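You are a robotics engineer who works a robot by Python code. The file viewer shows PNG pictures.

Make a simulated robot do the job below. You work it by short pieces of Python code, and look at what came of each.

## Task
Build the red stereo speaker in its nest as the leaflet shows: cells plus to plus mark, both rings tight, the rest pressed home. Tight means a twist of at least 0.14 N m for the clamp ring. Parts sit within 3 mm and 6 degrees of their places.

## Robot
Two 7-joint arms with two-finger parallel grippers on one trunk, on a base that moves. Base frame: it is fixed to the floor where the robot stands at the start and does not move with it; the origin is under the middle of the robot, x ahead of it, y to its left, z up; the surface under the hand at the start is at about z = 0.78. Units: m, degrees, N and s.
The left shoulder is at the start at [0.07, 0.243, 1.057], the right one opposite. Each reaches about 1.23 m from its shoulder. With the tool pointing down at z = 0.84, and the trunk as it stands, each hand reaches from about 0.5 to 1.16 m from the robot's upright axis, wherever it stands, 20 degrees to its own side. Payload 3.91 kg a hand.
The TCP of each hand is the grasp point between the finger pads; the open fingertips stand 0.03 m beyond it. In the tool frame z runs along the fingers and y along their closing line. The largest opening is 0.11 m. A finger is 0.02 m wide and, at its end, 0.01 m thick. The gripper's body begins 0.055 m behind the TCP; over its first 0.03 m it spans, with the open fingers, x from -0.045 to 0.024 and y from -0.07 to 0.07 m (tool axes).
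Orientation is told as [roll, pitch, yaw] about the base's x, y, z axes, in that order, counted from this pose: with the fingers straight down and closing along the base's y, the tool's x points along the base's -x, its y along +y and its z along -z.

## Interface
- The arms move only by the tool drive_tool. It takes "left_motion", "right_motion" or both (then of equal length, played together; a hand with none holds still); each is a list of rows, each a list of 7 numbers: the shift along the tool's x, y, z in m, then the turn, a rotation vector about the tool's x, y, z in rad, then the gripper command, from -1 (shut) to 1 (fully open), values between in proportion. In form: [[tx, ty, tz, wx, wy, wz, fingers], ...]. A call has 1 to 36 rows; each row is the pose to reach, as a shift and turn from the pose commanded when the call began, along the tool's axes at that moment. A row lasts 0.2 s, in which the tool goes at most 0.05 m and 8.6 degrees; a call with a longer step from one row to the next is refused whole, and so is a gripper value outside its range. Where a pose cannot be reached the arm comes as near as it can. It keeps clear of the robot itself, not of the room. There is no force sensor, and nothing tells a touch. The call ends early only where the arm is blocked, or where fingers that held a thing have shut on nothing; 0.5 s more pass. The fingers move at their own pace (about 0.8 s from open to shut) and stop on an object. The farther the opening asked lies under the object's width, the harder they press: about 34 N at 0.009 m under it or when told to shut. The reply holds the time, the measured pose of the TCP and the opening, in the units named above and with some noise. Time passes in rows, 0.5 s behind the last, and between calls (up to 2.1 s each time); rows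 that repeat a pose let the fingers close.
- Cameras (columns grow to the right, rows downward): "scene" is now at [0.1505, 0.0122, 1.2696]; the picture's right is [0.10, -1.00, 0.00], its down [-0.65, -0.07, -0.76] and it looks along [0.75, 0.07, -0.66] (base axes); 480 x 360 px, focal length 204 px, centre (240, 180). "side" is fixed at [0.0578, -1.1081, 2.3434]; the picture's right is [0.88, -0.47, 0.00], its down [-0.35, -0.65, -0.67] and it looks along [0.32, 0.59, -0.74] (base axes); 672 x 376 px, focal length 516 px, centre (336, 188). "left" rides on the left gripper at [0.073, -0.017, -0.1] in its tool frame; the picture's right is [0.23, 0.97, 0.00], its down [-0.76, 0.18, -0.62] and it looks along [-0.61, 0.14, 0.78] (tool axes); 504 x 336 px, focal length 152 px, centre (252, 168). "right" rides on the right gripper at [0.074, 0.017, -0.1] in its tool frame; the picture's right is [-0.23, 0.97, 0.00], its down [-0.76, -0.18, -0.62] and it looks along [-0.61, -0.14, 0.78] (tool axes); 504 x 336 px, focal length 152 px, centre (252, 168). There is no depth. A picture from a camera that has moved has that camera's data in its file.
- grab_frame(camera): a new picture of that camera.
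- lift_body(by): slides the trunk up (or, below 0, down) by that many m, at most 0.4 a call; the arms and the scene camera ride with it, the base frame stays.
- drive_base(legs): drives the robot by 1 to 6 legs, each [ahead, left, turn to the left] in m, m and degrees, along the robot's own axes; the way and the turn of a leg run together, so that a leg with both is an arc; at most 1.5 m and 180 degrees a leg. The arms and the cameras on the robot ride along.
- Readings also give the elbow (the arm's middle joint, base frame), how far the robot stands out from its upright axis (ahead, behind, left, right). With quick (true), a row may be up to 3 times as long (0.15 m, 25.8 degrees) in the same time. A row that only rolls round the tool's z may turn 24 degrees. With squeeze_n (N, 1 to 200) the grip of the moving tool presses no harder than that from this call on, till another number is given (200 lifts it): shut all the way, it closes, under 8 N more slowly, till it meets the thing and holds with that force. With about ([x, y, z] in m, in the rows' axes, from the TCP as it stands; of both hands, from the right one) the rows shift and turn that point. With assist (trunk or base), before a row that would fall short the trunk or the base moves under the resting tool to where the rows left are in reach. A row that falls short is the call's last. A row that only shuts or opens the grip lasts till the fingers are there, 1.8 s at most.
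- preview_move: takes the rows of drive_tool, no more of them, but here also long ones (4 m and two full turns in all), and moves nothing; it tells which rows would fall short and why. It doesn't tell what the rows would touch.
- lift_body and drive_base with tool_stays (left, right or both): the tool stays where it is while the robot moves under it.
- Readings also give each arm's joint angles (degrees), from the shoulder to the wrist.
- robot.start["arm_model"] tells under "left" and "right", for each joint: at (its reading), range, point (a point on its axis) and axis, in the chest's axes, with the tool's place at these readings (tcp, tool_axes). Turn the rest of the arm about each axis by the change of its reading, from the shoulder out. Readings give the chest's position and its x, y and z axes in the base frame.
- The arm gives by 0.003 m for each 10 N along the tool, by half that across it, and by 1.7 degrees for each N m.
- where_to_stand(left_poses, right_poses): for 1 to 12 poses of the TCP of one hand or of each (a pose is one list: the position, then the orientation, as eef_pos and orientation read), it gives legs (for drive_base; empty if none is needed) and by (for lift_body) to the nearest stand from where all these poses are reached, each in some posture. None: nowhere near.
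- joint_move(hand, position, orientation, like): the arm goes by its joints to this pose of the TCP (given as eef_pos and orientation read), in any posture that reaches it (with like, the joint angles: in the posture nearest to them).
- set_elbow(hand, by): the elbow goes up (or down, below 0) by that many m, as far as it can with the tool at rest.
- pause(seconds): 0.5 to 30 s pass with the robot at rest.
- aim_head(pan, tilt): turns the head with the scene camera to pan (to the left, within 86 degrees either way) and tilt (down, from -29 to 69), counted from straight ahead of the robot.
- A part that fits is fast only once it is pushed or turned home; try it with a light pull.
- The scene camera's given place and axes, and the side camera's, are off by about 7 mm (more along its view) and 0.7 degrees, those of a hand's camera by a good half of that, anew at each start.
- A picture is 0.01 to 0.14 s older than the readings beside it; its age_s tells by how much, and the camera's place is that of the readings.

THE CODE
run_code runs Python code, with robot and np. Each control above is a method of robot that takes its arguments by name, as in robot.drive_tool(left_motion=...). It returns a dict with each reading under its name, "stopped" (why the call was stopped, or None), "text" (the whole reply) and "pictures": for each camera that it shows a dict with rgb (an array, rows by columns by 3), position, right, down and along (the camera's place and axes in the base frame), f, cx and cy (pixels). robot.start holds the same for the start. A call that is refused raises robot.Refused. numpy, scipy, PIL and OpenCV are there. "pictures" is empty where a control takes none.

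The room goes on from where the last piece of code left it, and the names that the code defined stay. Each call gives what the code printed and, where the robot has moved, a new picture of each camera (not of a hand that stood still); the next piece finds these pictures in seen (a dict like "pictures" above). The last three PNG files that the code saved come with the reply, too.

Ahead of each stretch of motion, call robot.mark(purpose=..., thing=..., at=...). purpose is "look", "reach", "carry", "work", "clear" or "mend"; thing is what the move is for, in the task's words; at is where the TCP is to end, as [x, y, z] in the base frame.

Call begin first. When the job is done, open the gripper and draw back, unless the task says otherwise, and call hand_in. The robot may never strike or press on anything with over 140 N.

Request:
begin()

```text
The code runs in /workdir/runs/start0.
time_s: 0.0
left_eef_pos: [0.5468, 0.4732, 1.1258]
left_orientation: [-0.1, 0.1, 0.0]
left_width: 0.1099
left_joint angles: [0.5, 116.6, 15.7, 120.5, 120.5, -89.0, 33.9]
left_elbow: [0.1042, 0.7179, 1.3105]
right_eef_pos: [0.7382, -0.0376, 1.0554]
right_orientation: [-0.1, 0.0, 0.0]
right_width: 0.11
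right_joint angles: [97.7, 31.1, -78.7, 101.6, -80.6, 103.3, -107.8]
right_elbow: [0.5448, -0.4903, 1.1286]
trunk travel left (down, up): [-0.502, 0.438]
robot x, y, heading: [0.0028, 0.0017, -0.0]
stands out: [0.794, 0.27, 0.824, 0.572]
chest position: [0.0084, 0.0023, 1.0556]
chest axes: [[1.0, 0.0, -0.0079], [0.0, 1.0, -0.0026], [0.0079, 0.0026, 1.0]]
head pan, tilt: [5.6, 40.5]
at 0 s; pictures: scene, right, left, side
```

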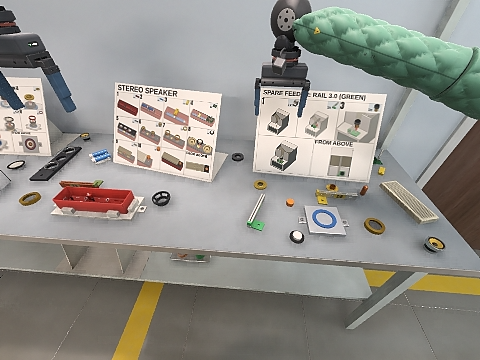

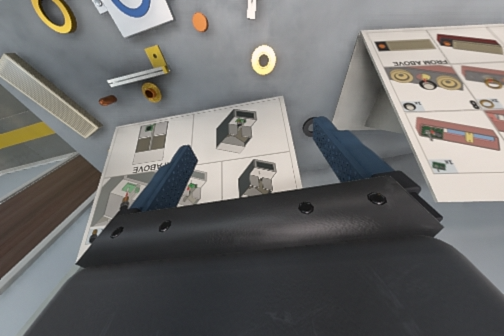

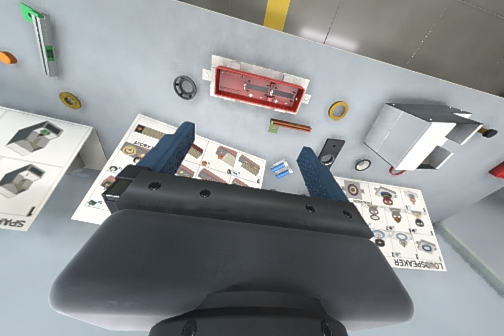

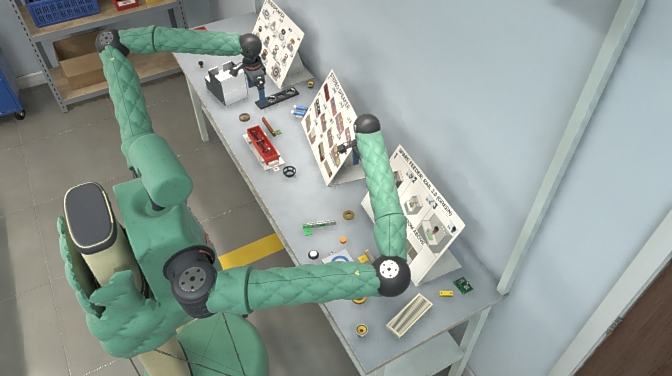

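```python
import numpy as np, cv2
from PIL import Image
print(robot.start.keys())
print(robot.start['text'])
print(robot.start['arm_model'])
def grab(c):
    r=robot.grab_frame(camera=c)
    return r['pictures'][c]
def crop(p,box,s,name):
    im=p['rgb'] if isinstance(p,dict) else p
    x0,y0,x1,y1=box
    c=cv2.resize(np.ascontiguousarray(im[y0:y1,x0:x1]).astype(np.uint8),None,fx=s,fy=s,interpolation=cv2.INTER_CUBIC)
    Image.fromarray(c).save(name)
S=grab('scene');L=grab('left')
print({k:v for k,v in S.items() if k!='rgb'})
crop(S,(100,70,240,190),8,'a.png')
crop(S,(0,120,200,240),6,'b.png')
crop(L,(160,40,400,200),5,'c.png')
```

```text
dict_keys(['stopped', 'text', 'time_s', 'left_eef_pos', 'left_orientation', 'left_width', 'left_joint angles', 'left_elbow', 'right_eef_pos', 'right_orientation', 'right_width', 'right_joint angles', 'right_elbow', 'trunk travel left (down, up)', 'robot x, y, heading', 'stands out', 'chest position', 'chest axes', 'head pan, tilt', 'pictures', 'arm_model'])
time_s: 0.0
left_eef_pos: [0.5468, 0.4732, 1.1258]
left_orientation: [-0.1, 0.1, 0.0]
left_width: 0.1099
left_joint angles: [0.5, 116.6, 15.7, 120.5, 120.5, -89.0, 33.9]
left_elbow: [0.1042, 0.7179, 1.3105]
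right_eef_pos: [0.7382, -0.0376, 1.0554]
right_orientation: [-0.1, 0.0, 0.0]
right_width: 0.11
right_joint angles: [97.7, 31.1, -78.7, 101.6, -80.6, 103.3, -107.8]
right_elbow: [0.5448, -0.4903, 1.1286]
trunk travel left (down, up): [-0.502, 0.438]
robot x, y, heading: [0.0028, 0.0017, -0.0]
stands out: [0.794, 0.27, 0.824, 0.572]
chest position: [0.0084, 0.0023, 1.0556]
chest axes: [[1.0, 0.0, -0.0079], [0.0, 1.0, -0.0026], [0.0079, 0.0026, 1.0]]
head pan, tilt: [5.6, 40.5]
{'left': {'at': [0.48, 116.62, 15.7, 120.48, 120.54, -89.04, 33.95], 'range': [[-66.0, 170.0], [-23.0, 147.0], [-147.0, 147.0], [2.0, 144.0], [-164.0, 164.0], [-115.0, 115.0], [-172.0, 172.0]], 'point': [[0.0616, 0.1531, 0.0016], [0.0616, 0.2398, 0.0018], [0.0605, 0.3846, 0.0749], [0.0933, 0.7181, 0.255], [0.2436, 0.6552, 0.2731], [0.5253, 0.4658, 0.2708], [0.5262, 0.466, 0.2158]], 'axis': [[0.0, -1.0, -0.0026], [0.9999, 0.0, 0.0163], [0.0073, -0.8928, -0.4504], [0.2846, 0.4336, -0.855], [-0.8298, 0.558, 0.0067], [-0.558, -0.8297, -0.0123], [-0.0152, -0.0046, 0.9999]], 'slides': [False, False, False, False, False, False, False], 'tcp': [0.5282, 0.4667, 0.0809], 'tool_axes': [[-0.9999, -0.0004, -0.0152], [-0.0004, 1.0, 0.0046], [0.0152, 0.0046, -0.9999]]}, 'right': {'at': [97.69, 31.12, -78.74, 101.58, -80.62, 103.28, -107.81], 'range': [[-66.0, 170.0], [-23.0, 147.0], [-147.0, 147.0], [2.0, 144.0], [-164.0, 164.0], [-115.0, 115.0], [-172.0, 172.0]], 'point': [[0.0616, -0.1586, 0.0008], [0.0617, -0.2452, 0.0006], [0.1991, -0.3291, 0.0201], [0.5376, -0.4937, 0.0754], [0.6189, -0.3584, 0.1197], [0.7188, -0.0442, 0.2004], [0.7197, -0.044, 0.1455]], 'axis': [[0.0, -1.0, -0.0026], [0.1417, 0.0026, -0.9899], [0.8475, -0.5171, 0.12], [-0.2389, -0.1697, 0.9561], [0.2943, 0.9257, 0.2378], [-0.9519, 0.306, -0.013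], [0.0149, 0.0039, -0.9999]], 'slides': [False, False, False, False, False, False, False], 'tcp': [0.7217, -0.0435, 0.0105], 'tool_axes': [[-0.9999, 0.0001, -0.0149], [0.0, 1.0, 0.0039], [0.0149, 0.0039, -0.9999]]}}
{'position': array([0.1505, 0.0122, 1.2696]), 'right': array([ 0.0983, -0.9952,  0.0018]), 'down': array([-0.6519, -0.0658, -0.7554]), 'along': array([ 0.7519,  0.0731, -0.6552]), 'f': 204.4, 'cx': 240.0, 'cy': 180.0, 'age_s': 0.051}
at 0 s; pictures: a.png, b.png, c.png
```

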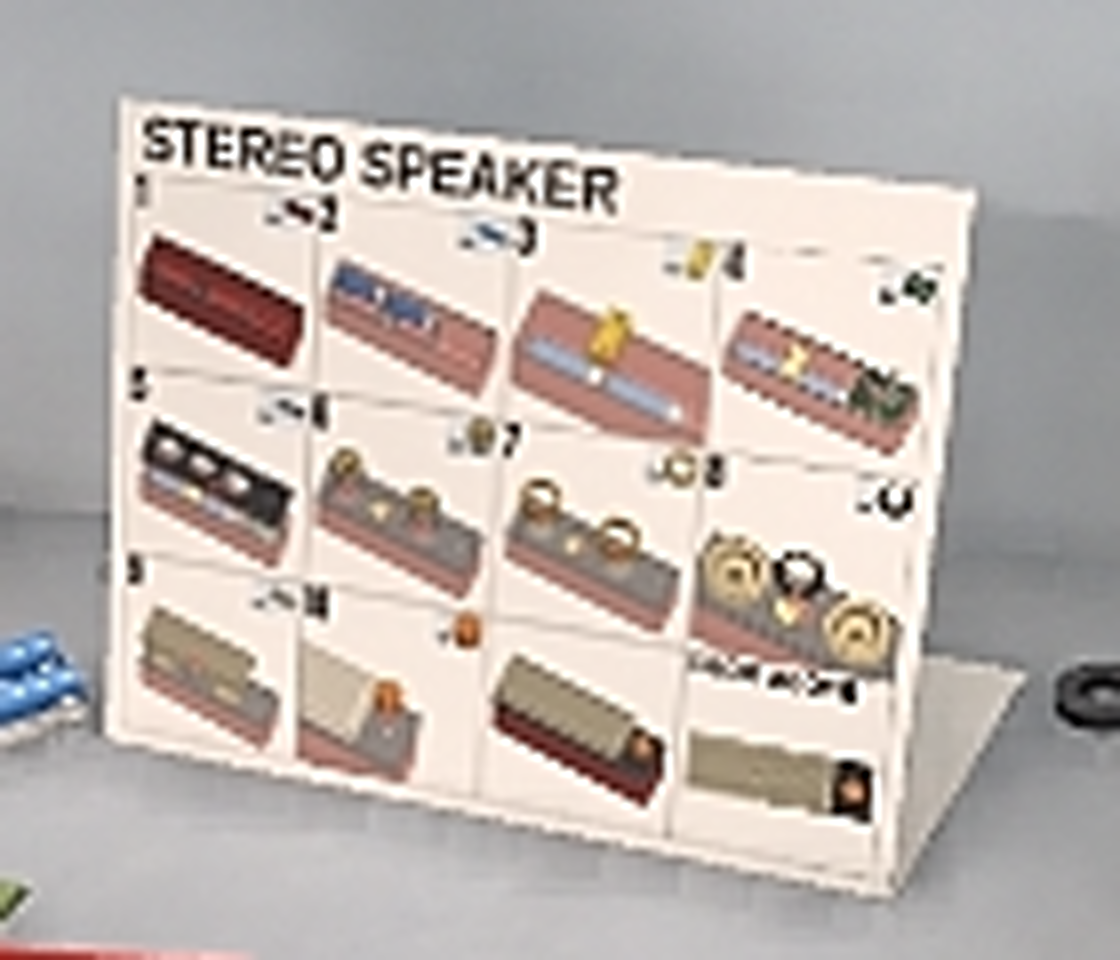

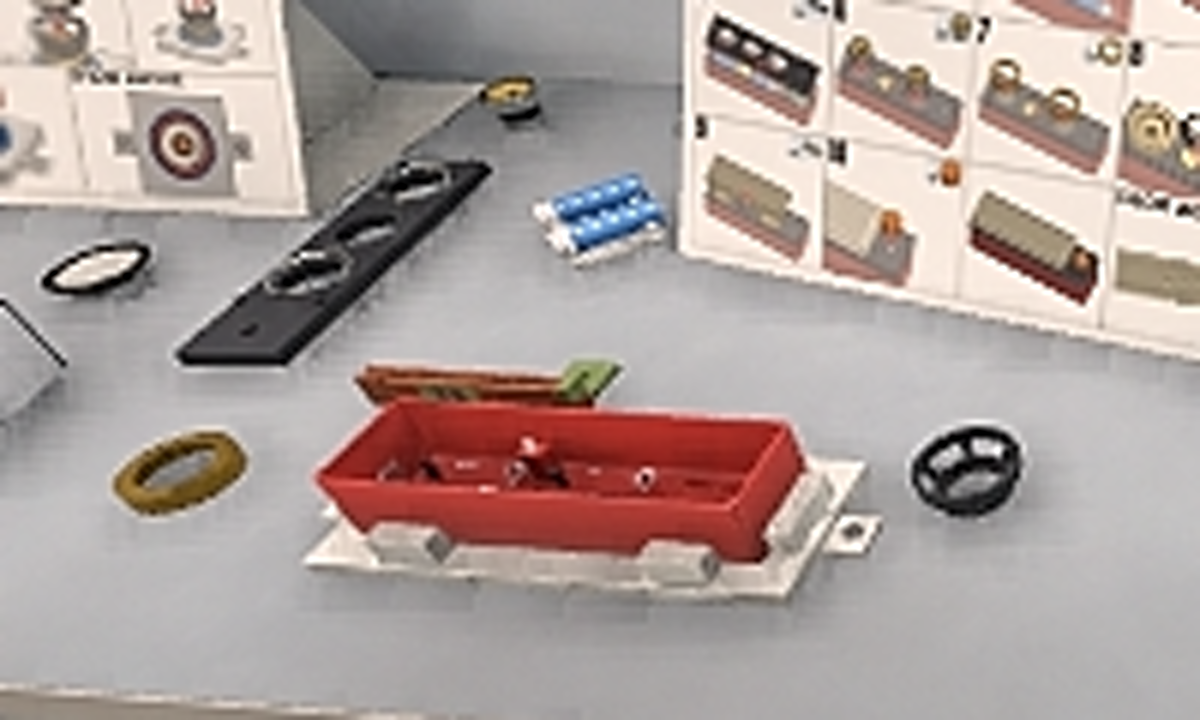

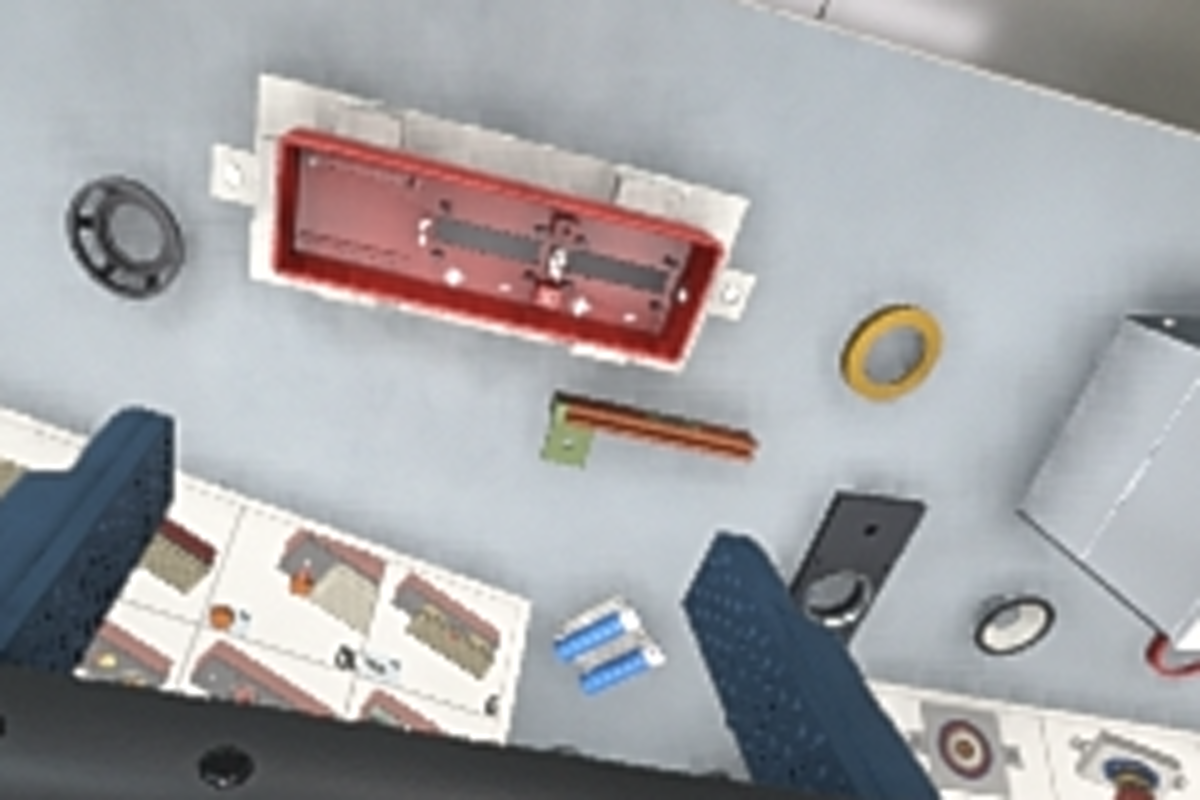

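```python
R=grab('right');D=grab('side')
crop(S,(230,140,480,270),5,'a.png')
crop(D,(170,0,400,200),6,'b.png')
crop(D,(280,170,510,370),6,'c.png')
```

```text
at 0 s; pictures: a.png, b.png, c.png
```

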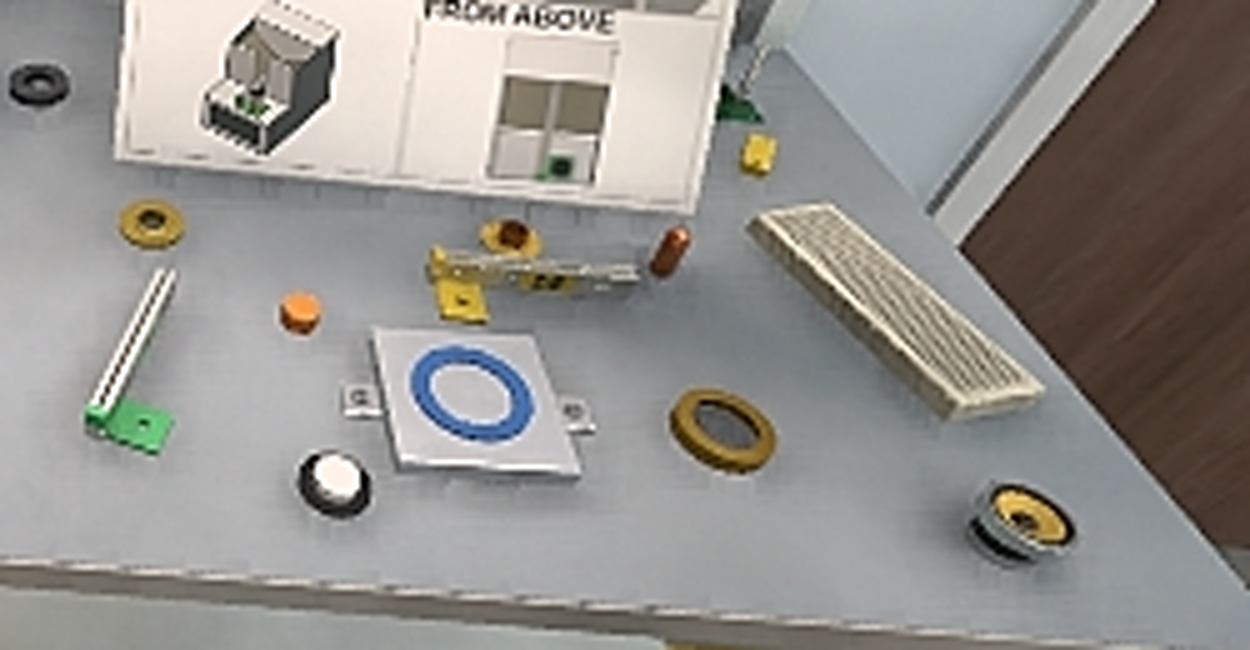

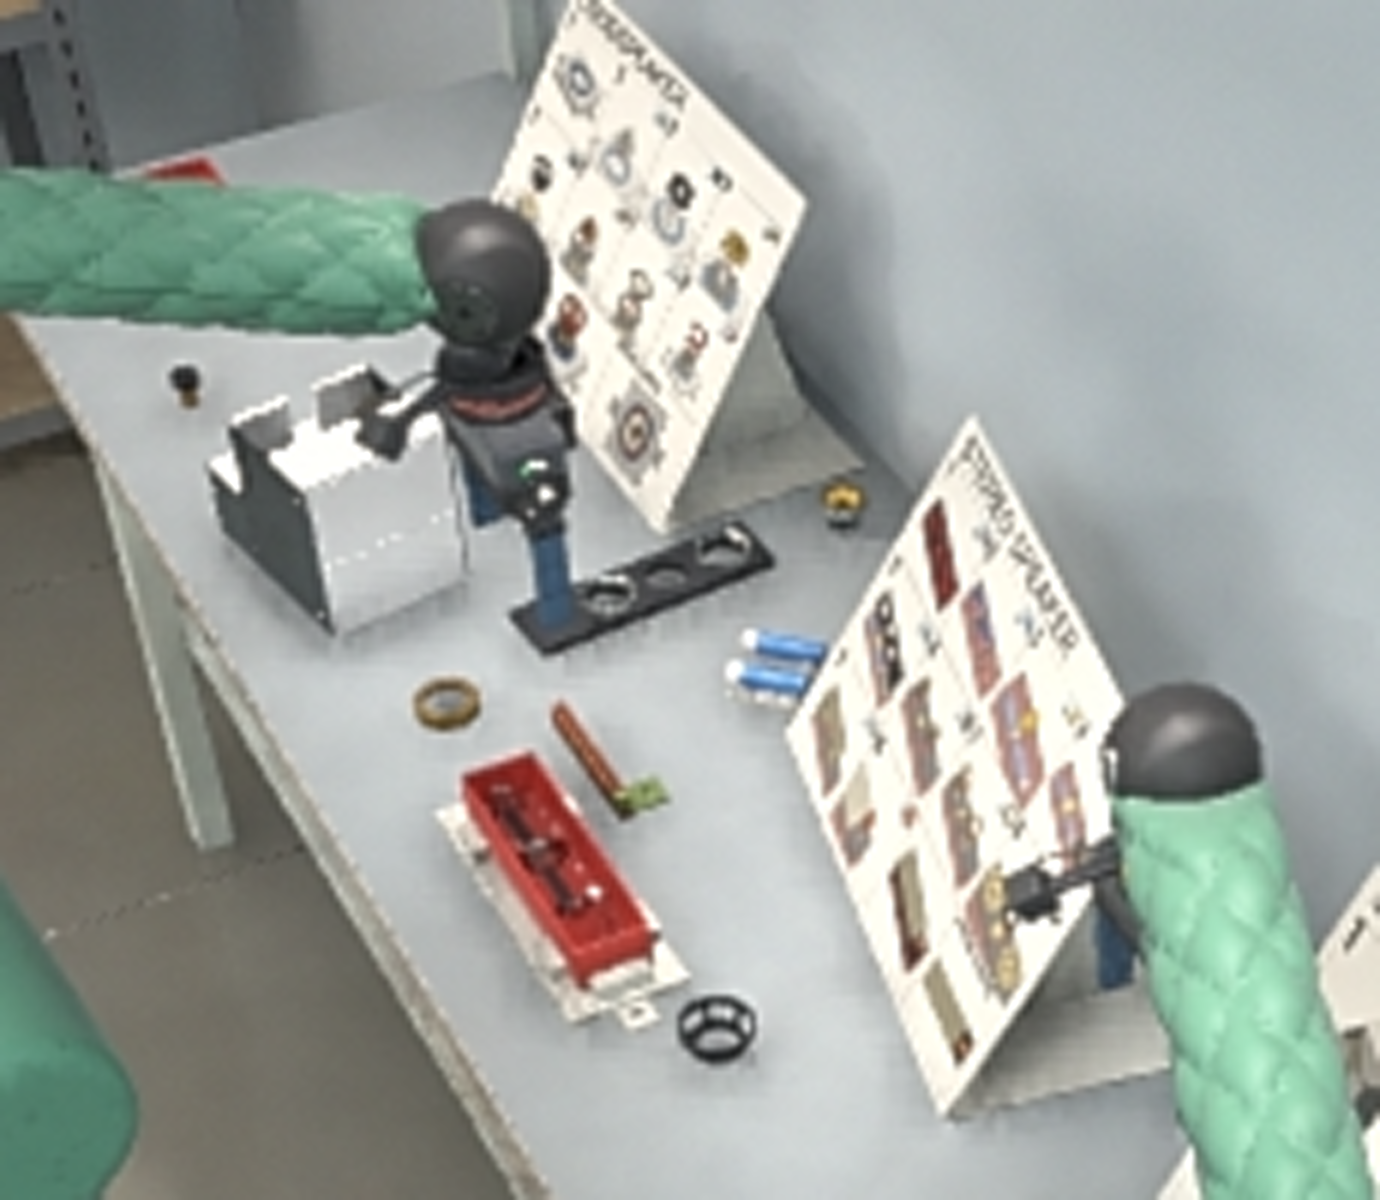

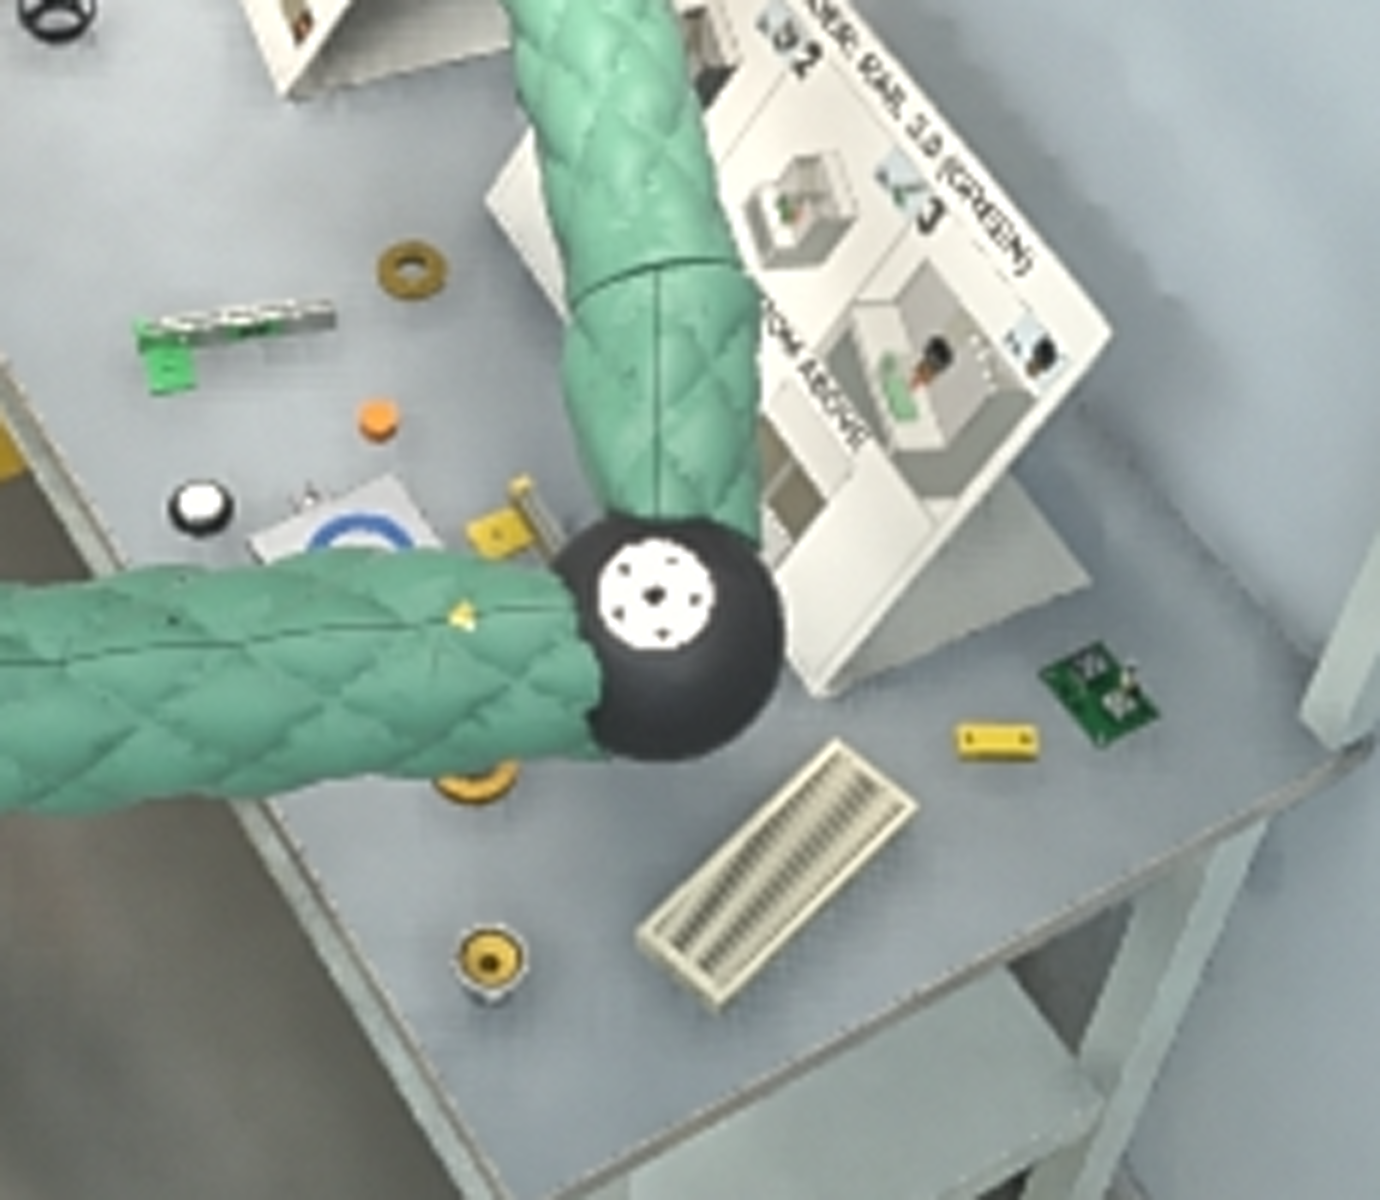

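```python
crop(np.ascontiguousarray(R['rgb'][::-1,::-1]),(0,120,160,320),6,'a.png')
crop(R,(0,0,330,160),4,'b.png')
crop(L,(300,70,504,280),6,'c.png')
```

```text
at 0 s; pictures: a.png, b.png, c.png
```

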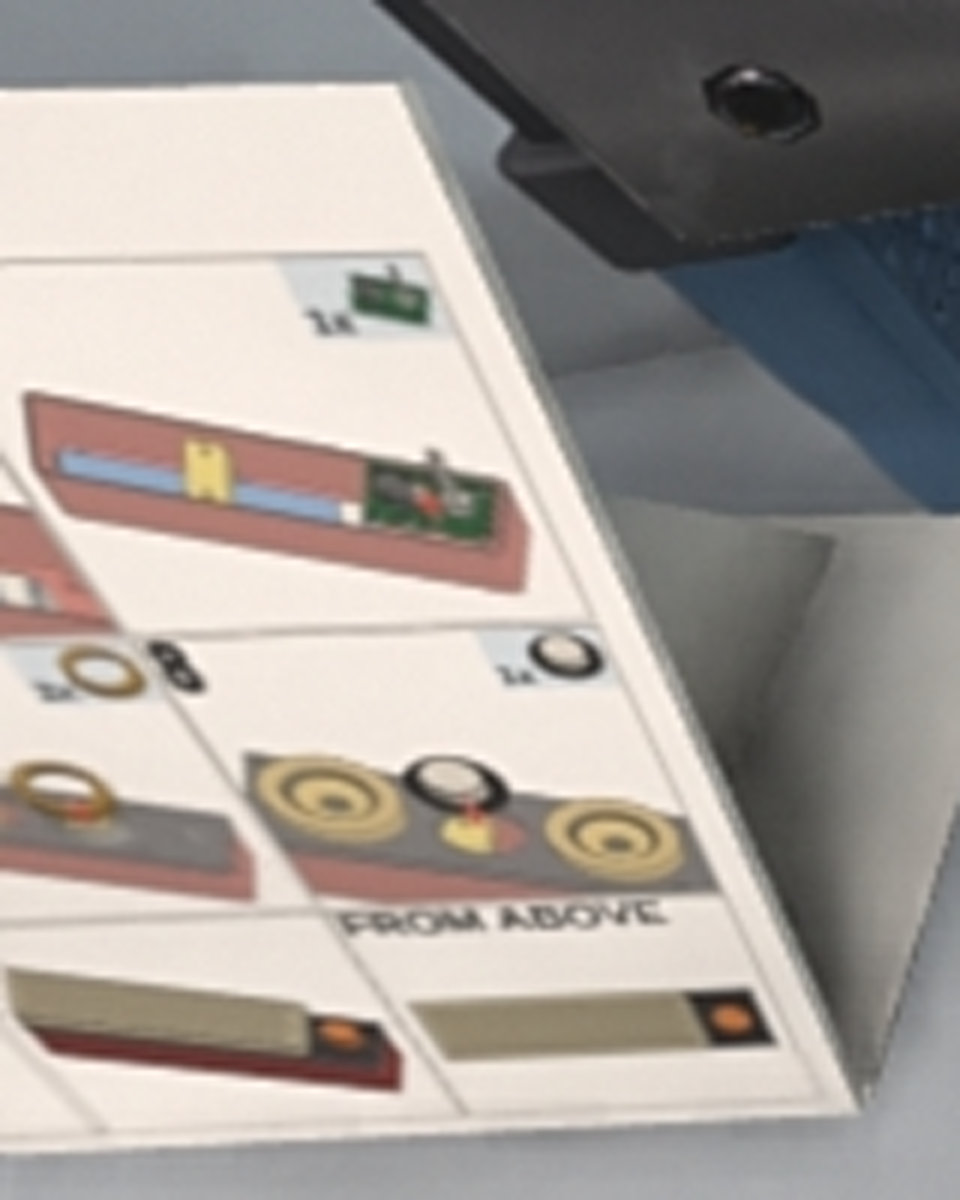

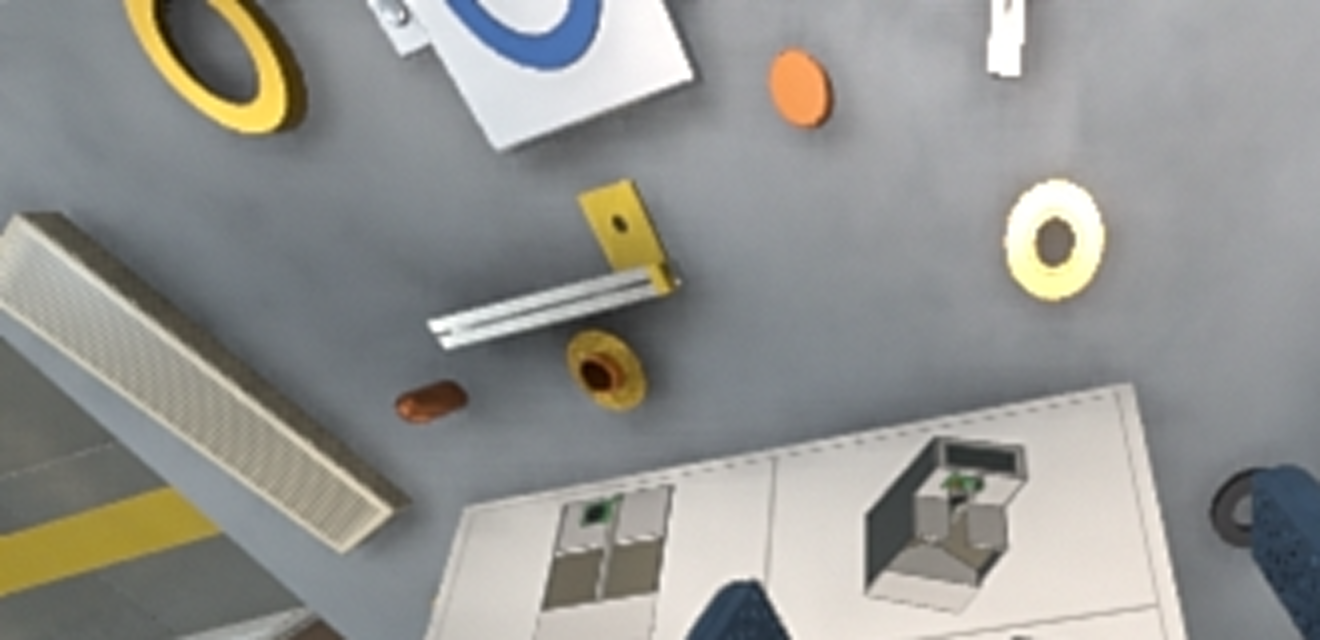

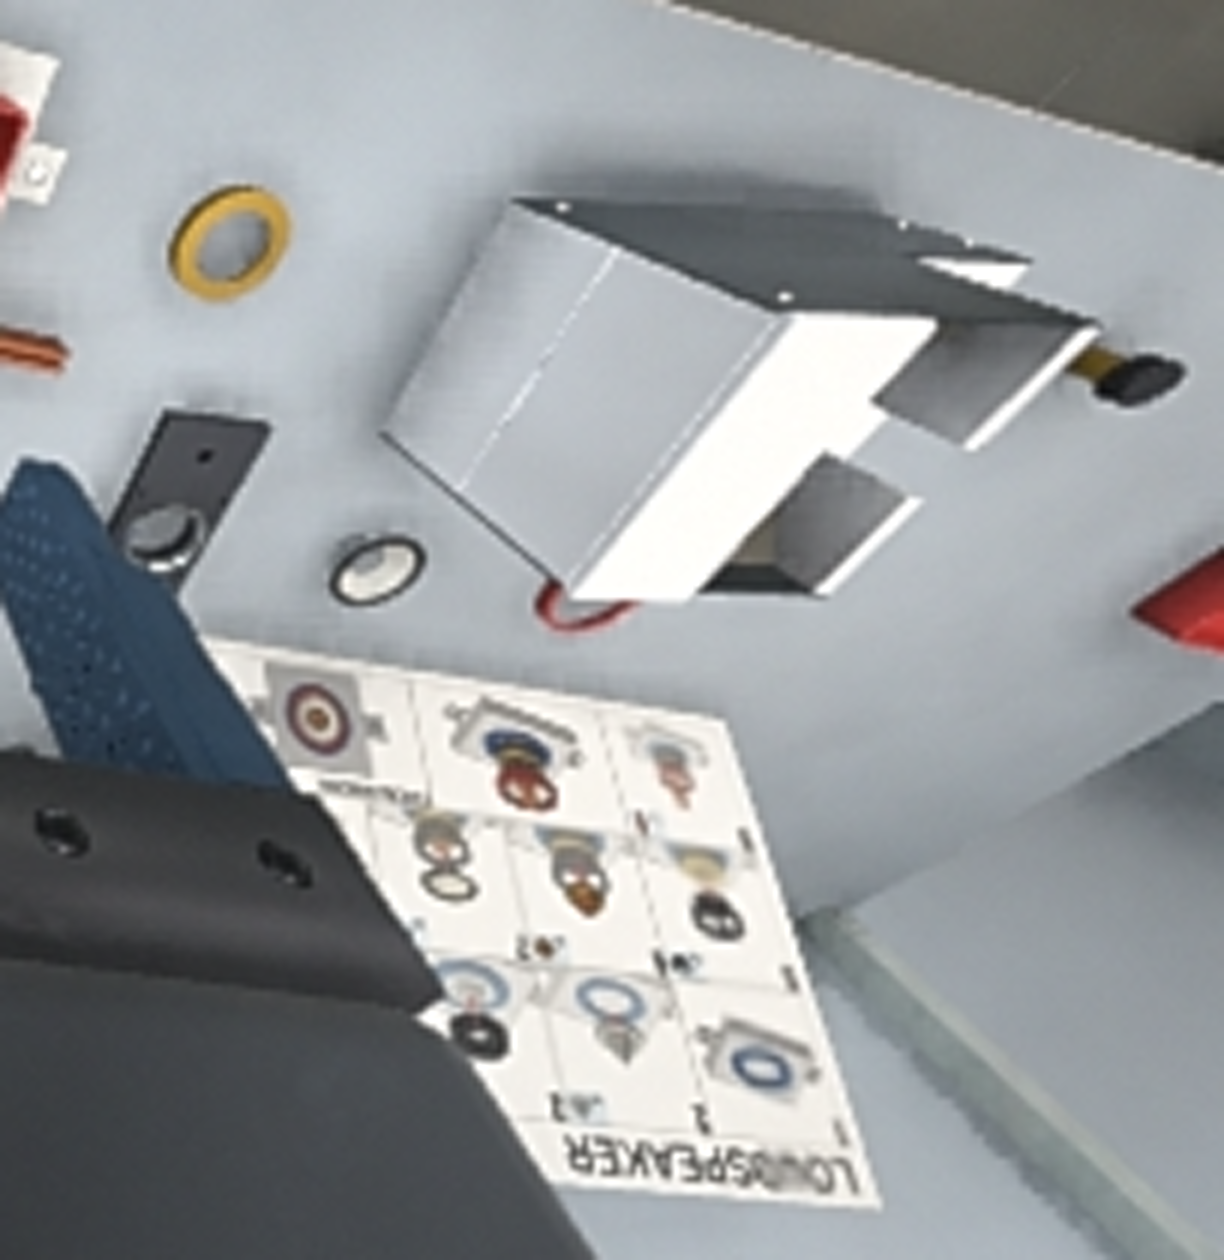

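```python
from scipy.spatial.transform import Rotation as Rot, Slerp
from scipy.optimize import least_squares
np.set_printoptions(precision=4,suppress=True,linewidth=150)
def ray(p,u,v):
    d=p['along']+p['right']*(u-p['cx'])/p['f']+p['down']*(v-p['cy'])/p['f']
    return np.array(p['position']),d/np.linalg.norm(d)
def onz(p,u,v,z):
    o,d=ray(p,u,v); return o+d*(z-o[2])/d[2]
def proj(p,X):
    X=np.asarray(X,float)-p['position']
    z=X@p['along']
    return np.stack([p['cx']+p['f']*(X@p['right'])/z,p['cy']+p['f']*(X@p['down'])/z],-1)
def tri(*obs):
    A=np.zeros((3,3));b=np.zeros(3)
    for p,u,v in obs:
        o,d=ray(p,u,v);M=np.eye(3)-np.outer(d,d);A+=M;b+=M@o
    X=np.linalg.solve(A,b)
    return X,[np.round(proj(p,X)-[u,v],1) for p,u,v in obs]
def avg(c,n=8):
    ps=[grab(c) for i in range(n)]
    p=dict(ps[0]);p['rgb']=np.mean([q['rgb'].astype(np.float32) for q in ps],0)
    for k in['position','right','down','along']: p[k]=np.mean([q[k] for q in ps],0)
    return p
def ortho(p,xr,yr,z,res,name=None,grid=0.05):
    xs=np.arange(xr[1],xr[0],-res);ys=np.arange(yr[1],yr[0],-res)
    X,Y=np.meshgrid(xs,ys,indexing='ij')
    P=np.stack([X,Y,np.full_like(X,z)],-1)
    uv=proj(p,P).astype(np.float32)-0.5
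    uv[((P-p['position'])@p['along'])<0.01]=-10
    im=np.clip(cv2.remap(p['rgb'].astype(np.float32),uv[...,0],uv[...,1],cv2.INTER_CUBIC),0,255).astype(np.uint8)
    if grid:
        o=im.copy()
        for x in np.arange(np.ceil(xr[0]/grid)*grid,xr[1],grid):
            r=int(round((xr[1]-x)/res));cv2.line(o,(0,r),(im.shape[1],r),(0,255,255),1)
        for y in np.arange(np.ceil(yr[0]/grid)*grid,yr[1],grid):
            c=int(round((yr[1]-y)/res));cv2.line(o,(c,0),(c,im.shape[0]),(0,255,255),1)
        im=cv2.addWeighted(im,0.7,o,0.3,0)
        for x in np.arange(np.ceil(xr[0]/grid)*grid,xr[1],grid):
            r=int(round((xr[1]-x)/res));cv2.putText(im,'%.3f'%x,(2,r-2),0,0.4,(255,0,255),1)
        for y in np.arange(np.ceil(yr[0]/grid)*grid,yr[1],grid):
            c=int(round((yr[1]-y)/res));cv2.putText(im,'%.3f'%y,(c+2,12),0,0.4,(255,0,255),1)
    if name: Image.fromarray(im).save(name)
    return im
S0=avg('scene');D0=avg('side');L0=avg('left');R0=avg('right')
print(robot.grab_frame(camera='left')['text'])
ortho(S0,(0.25,1.15),(-0.8,1.0),0.78,0.0012,'a.png',0.1)
ortho(D0,(0.25,1.15),(-0.8,1.0),0.78,0.0012,'b.png',0.1)
ortho(L0,(0.25,1.15),(-0.3,1.2),0.78,0.001,'c.png',0.1)
```

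```text
taken
at 0 s; pictures: a.png, b.png, c.png
```

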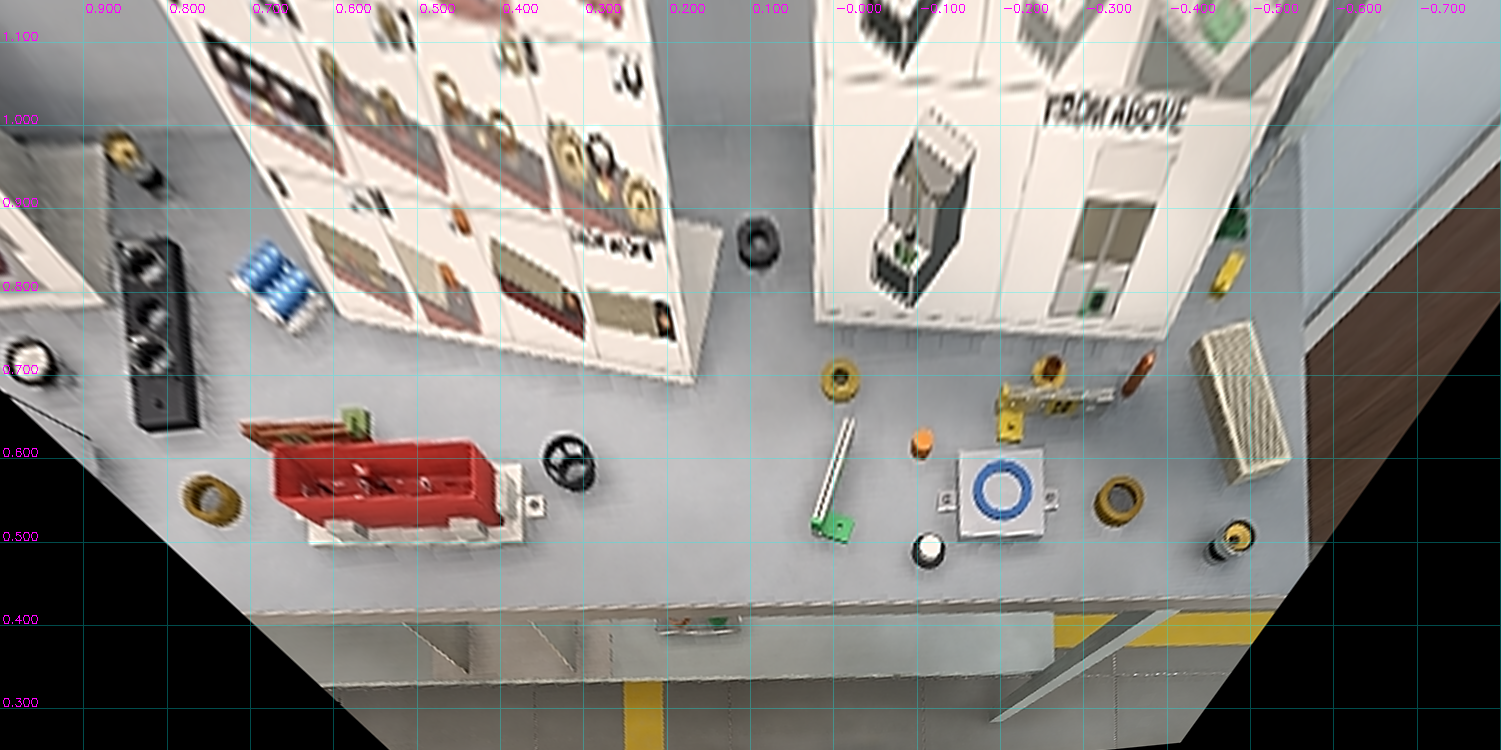

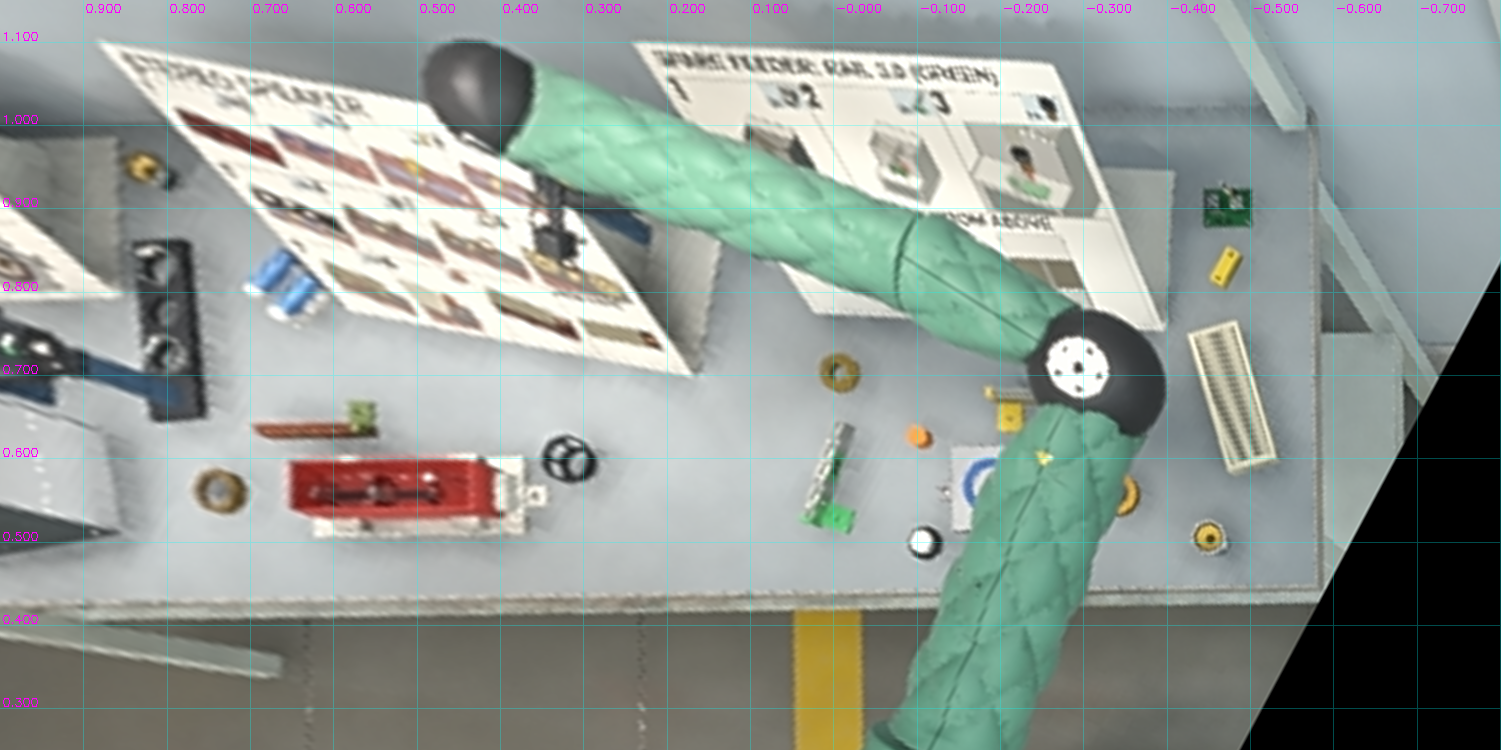

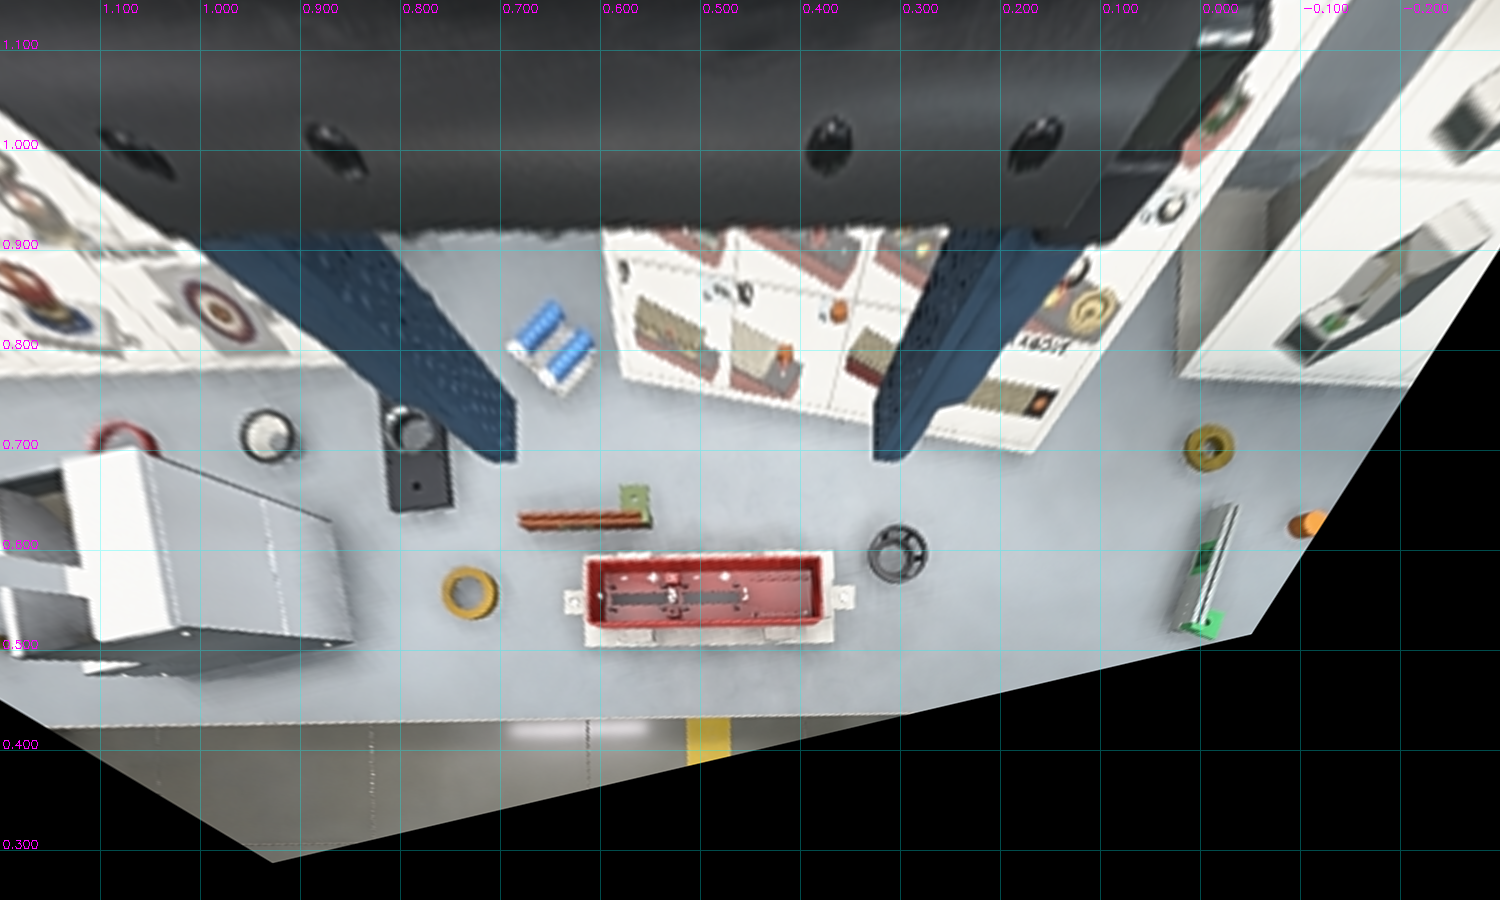

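```python
RB=np.diag([-1.,1,-1])
def Rm(o): return Rot.from_euler('xyz',o,degrees=True).as_matrix()@RB
def Eu(R): return Rot.from_matrix(R@RB).as_euler('xyz',degrees=True)
st=robot.start
for h,p in(('left',L0),('right',R0)):
    Rt=Rm(st[h+'_orientation']);t=np.array(st[h+'_eef_pos'])
    print(h,Rt.T@(p['position']-t),Rt.T@p['right'],Rt.T@p['down'],Rt.T@p['along'],p['f'],p['cx'],p['cy'])
print([grab('left')['position'] for i in range(3)])
print(robot.grab_frame(camera='left').keys())
def view(p,box,s,name,pts=None,lines=None,gam=1.0,ticks=True):
    x0,y0,x1,y1=box
    im=p['rgb'][y0:y1,x0:x1].astype(np.float32)
    c=cv2.resize(im,None,fx=s,fy=s,interpolation=cv2.INTER_CUBIC)
    c=(255*np.clip(c/255,0,1)**gam).astype(np.uint8)
    if ticks:
        stp=10 if s>=5 else 20
        for u in range((x0//stp+1)*stp,x1,stp):
            cv2.line(c,((u-x0)*s,0),((u-x0)*s,6),(255,0,255),1);cv2.putText(c,str(u),((u-x0)*s-10,18),0,0.35,(255,0,255),1)
        for v in range((y0//stp+1)*stp,y1,stp):
            cv2.line(c,(0,(v-y0)*s),(6,(v-y0)*s),(255,0,255),1);cv2.putText(c,str(v),(8,(v-y0)*s+4),0,0.35,(255,0,255),1)
    if pts is not None:
        for q in np.atleast_2d(proj(p,pts)):
            cv2.circle(c,(int(round((q[0]-x0)*s)),int(round((q[1]-y0)*s))),2,(0,255,0),-1)
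    if lines is not None:
        for l in lines:
            q=((proj(p,l)-[x0,y0])*s*16).astype(np.int32)
            cv2.polylines(c,[q],False,(0,255,0),1,cv2.LINE_AA,4)
    if name: Image.fromarray(c).save(name)
    return c
def fing(w):
    o=[]
    for s in(-1,1):
        o.append([[0.01,s*w/2,-0.055],[0.01,s*w/2,0.03],[-0.01,s*w/2,0.03],[-0.01,s*w/2,-0.055]])
        o.append([[0.01,s*w/2,0.03],[0.01,s*(w/2+.01),0.03],[0.01,s*(w/2+.01),-0.055]])
    return o
def tw(h,r,ls): 
    Rt=Rm(r[h+'_orientation']);t=np.array(r[h+'_eef_pos'])
    return [np.array(l)@Rt.T+t for l in ls]
view(L0,(110,100,390,230),5,'a.png',lines=tw('left',st,fing(.11)),gam=0.7)
view(R0,(120,100,400,230),5,'b.png',lines=tw('right',st,fing(.11)),gam=0.7)
a=view(S0,(230,10,330,130),7,None,lines=tw('right',st,fing(.11)),gam=0.7)
b=view(S0,(0,10,100,130),7,None,lines=tw('left',st,fing(.11)),gam=0.7)
Image.fromarray(np.hstack([b,a])).save('c.png')
```

```text
left [ 0.0743 -0.0182 -0.1002] [ 0.2277  0.9738 -0.0011] [-0.7603  0.177  -0.6249] [-0.6084  0.1432  0.7806] 152.1 252.0 168.0
right [ 0.0727  0.0165 -0.1008] [-0.2288  0.9735 -0.0017] [-0.7616 -0.18   -0.6226] [-0.6065 -0.1411  0.7824] 152.1 252.0 168.0
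[array([0.4727, 0.4552, 1.2262]), array([0.4727, 0.4552, 1.2262]), array([0.4727, 0.4552, 1.2262])]
dict_keys(['stopped', 'text', 'taken', 'pictures'])
at 0 s; pictures: a.png, b.png, c.png
```

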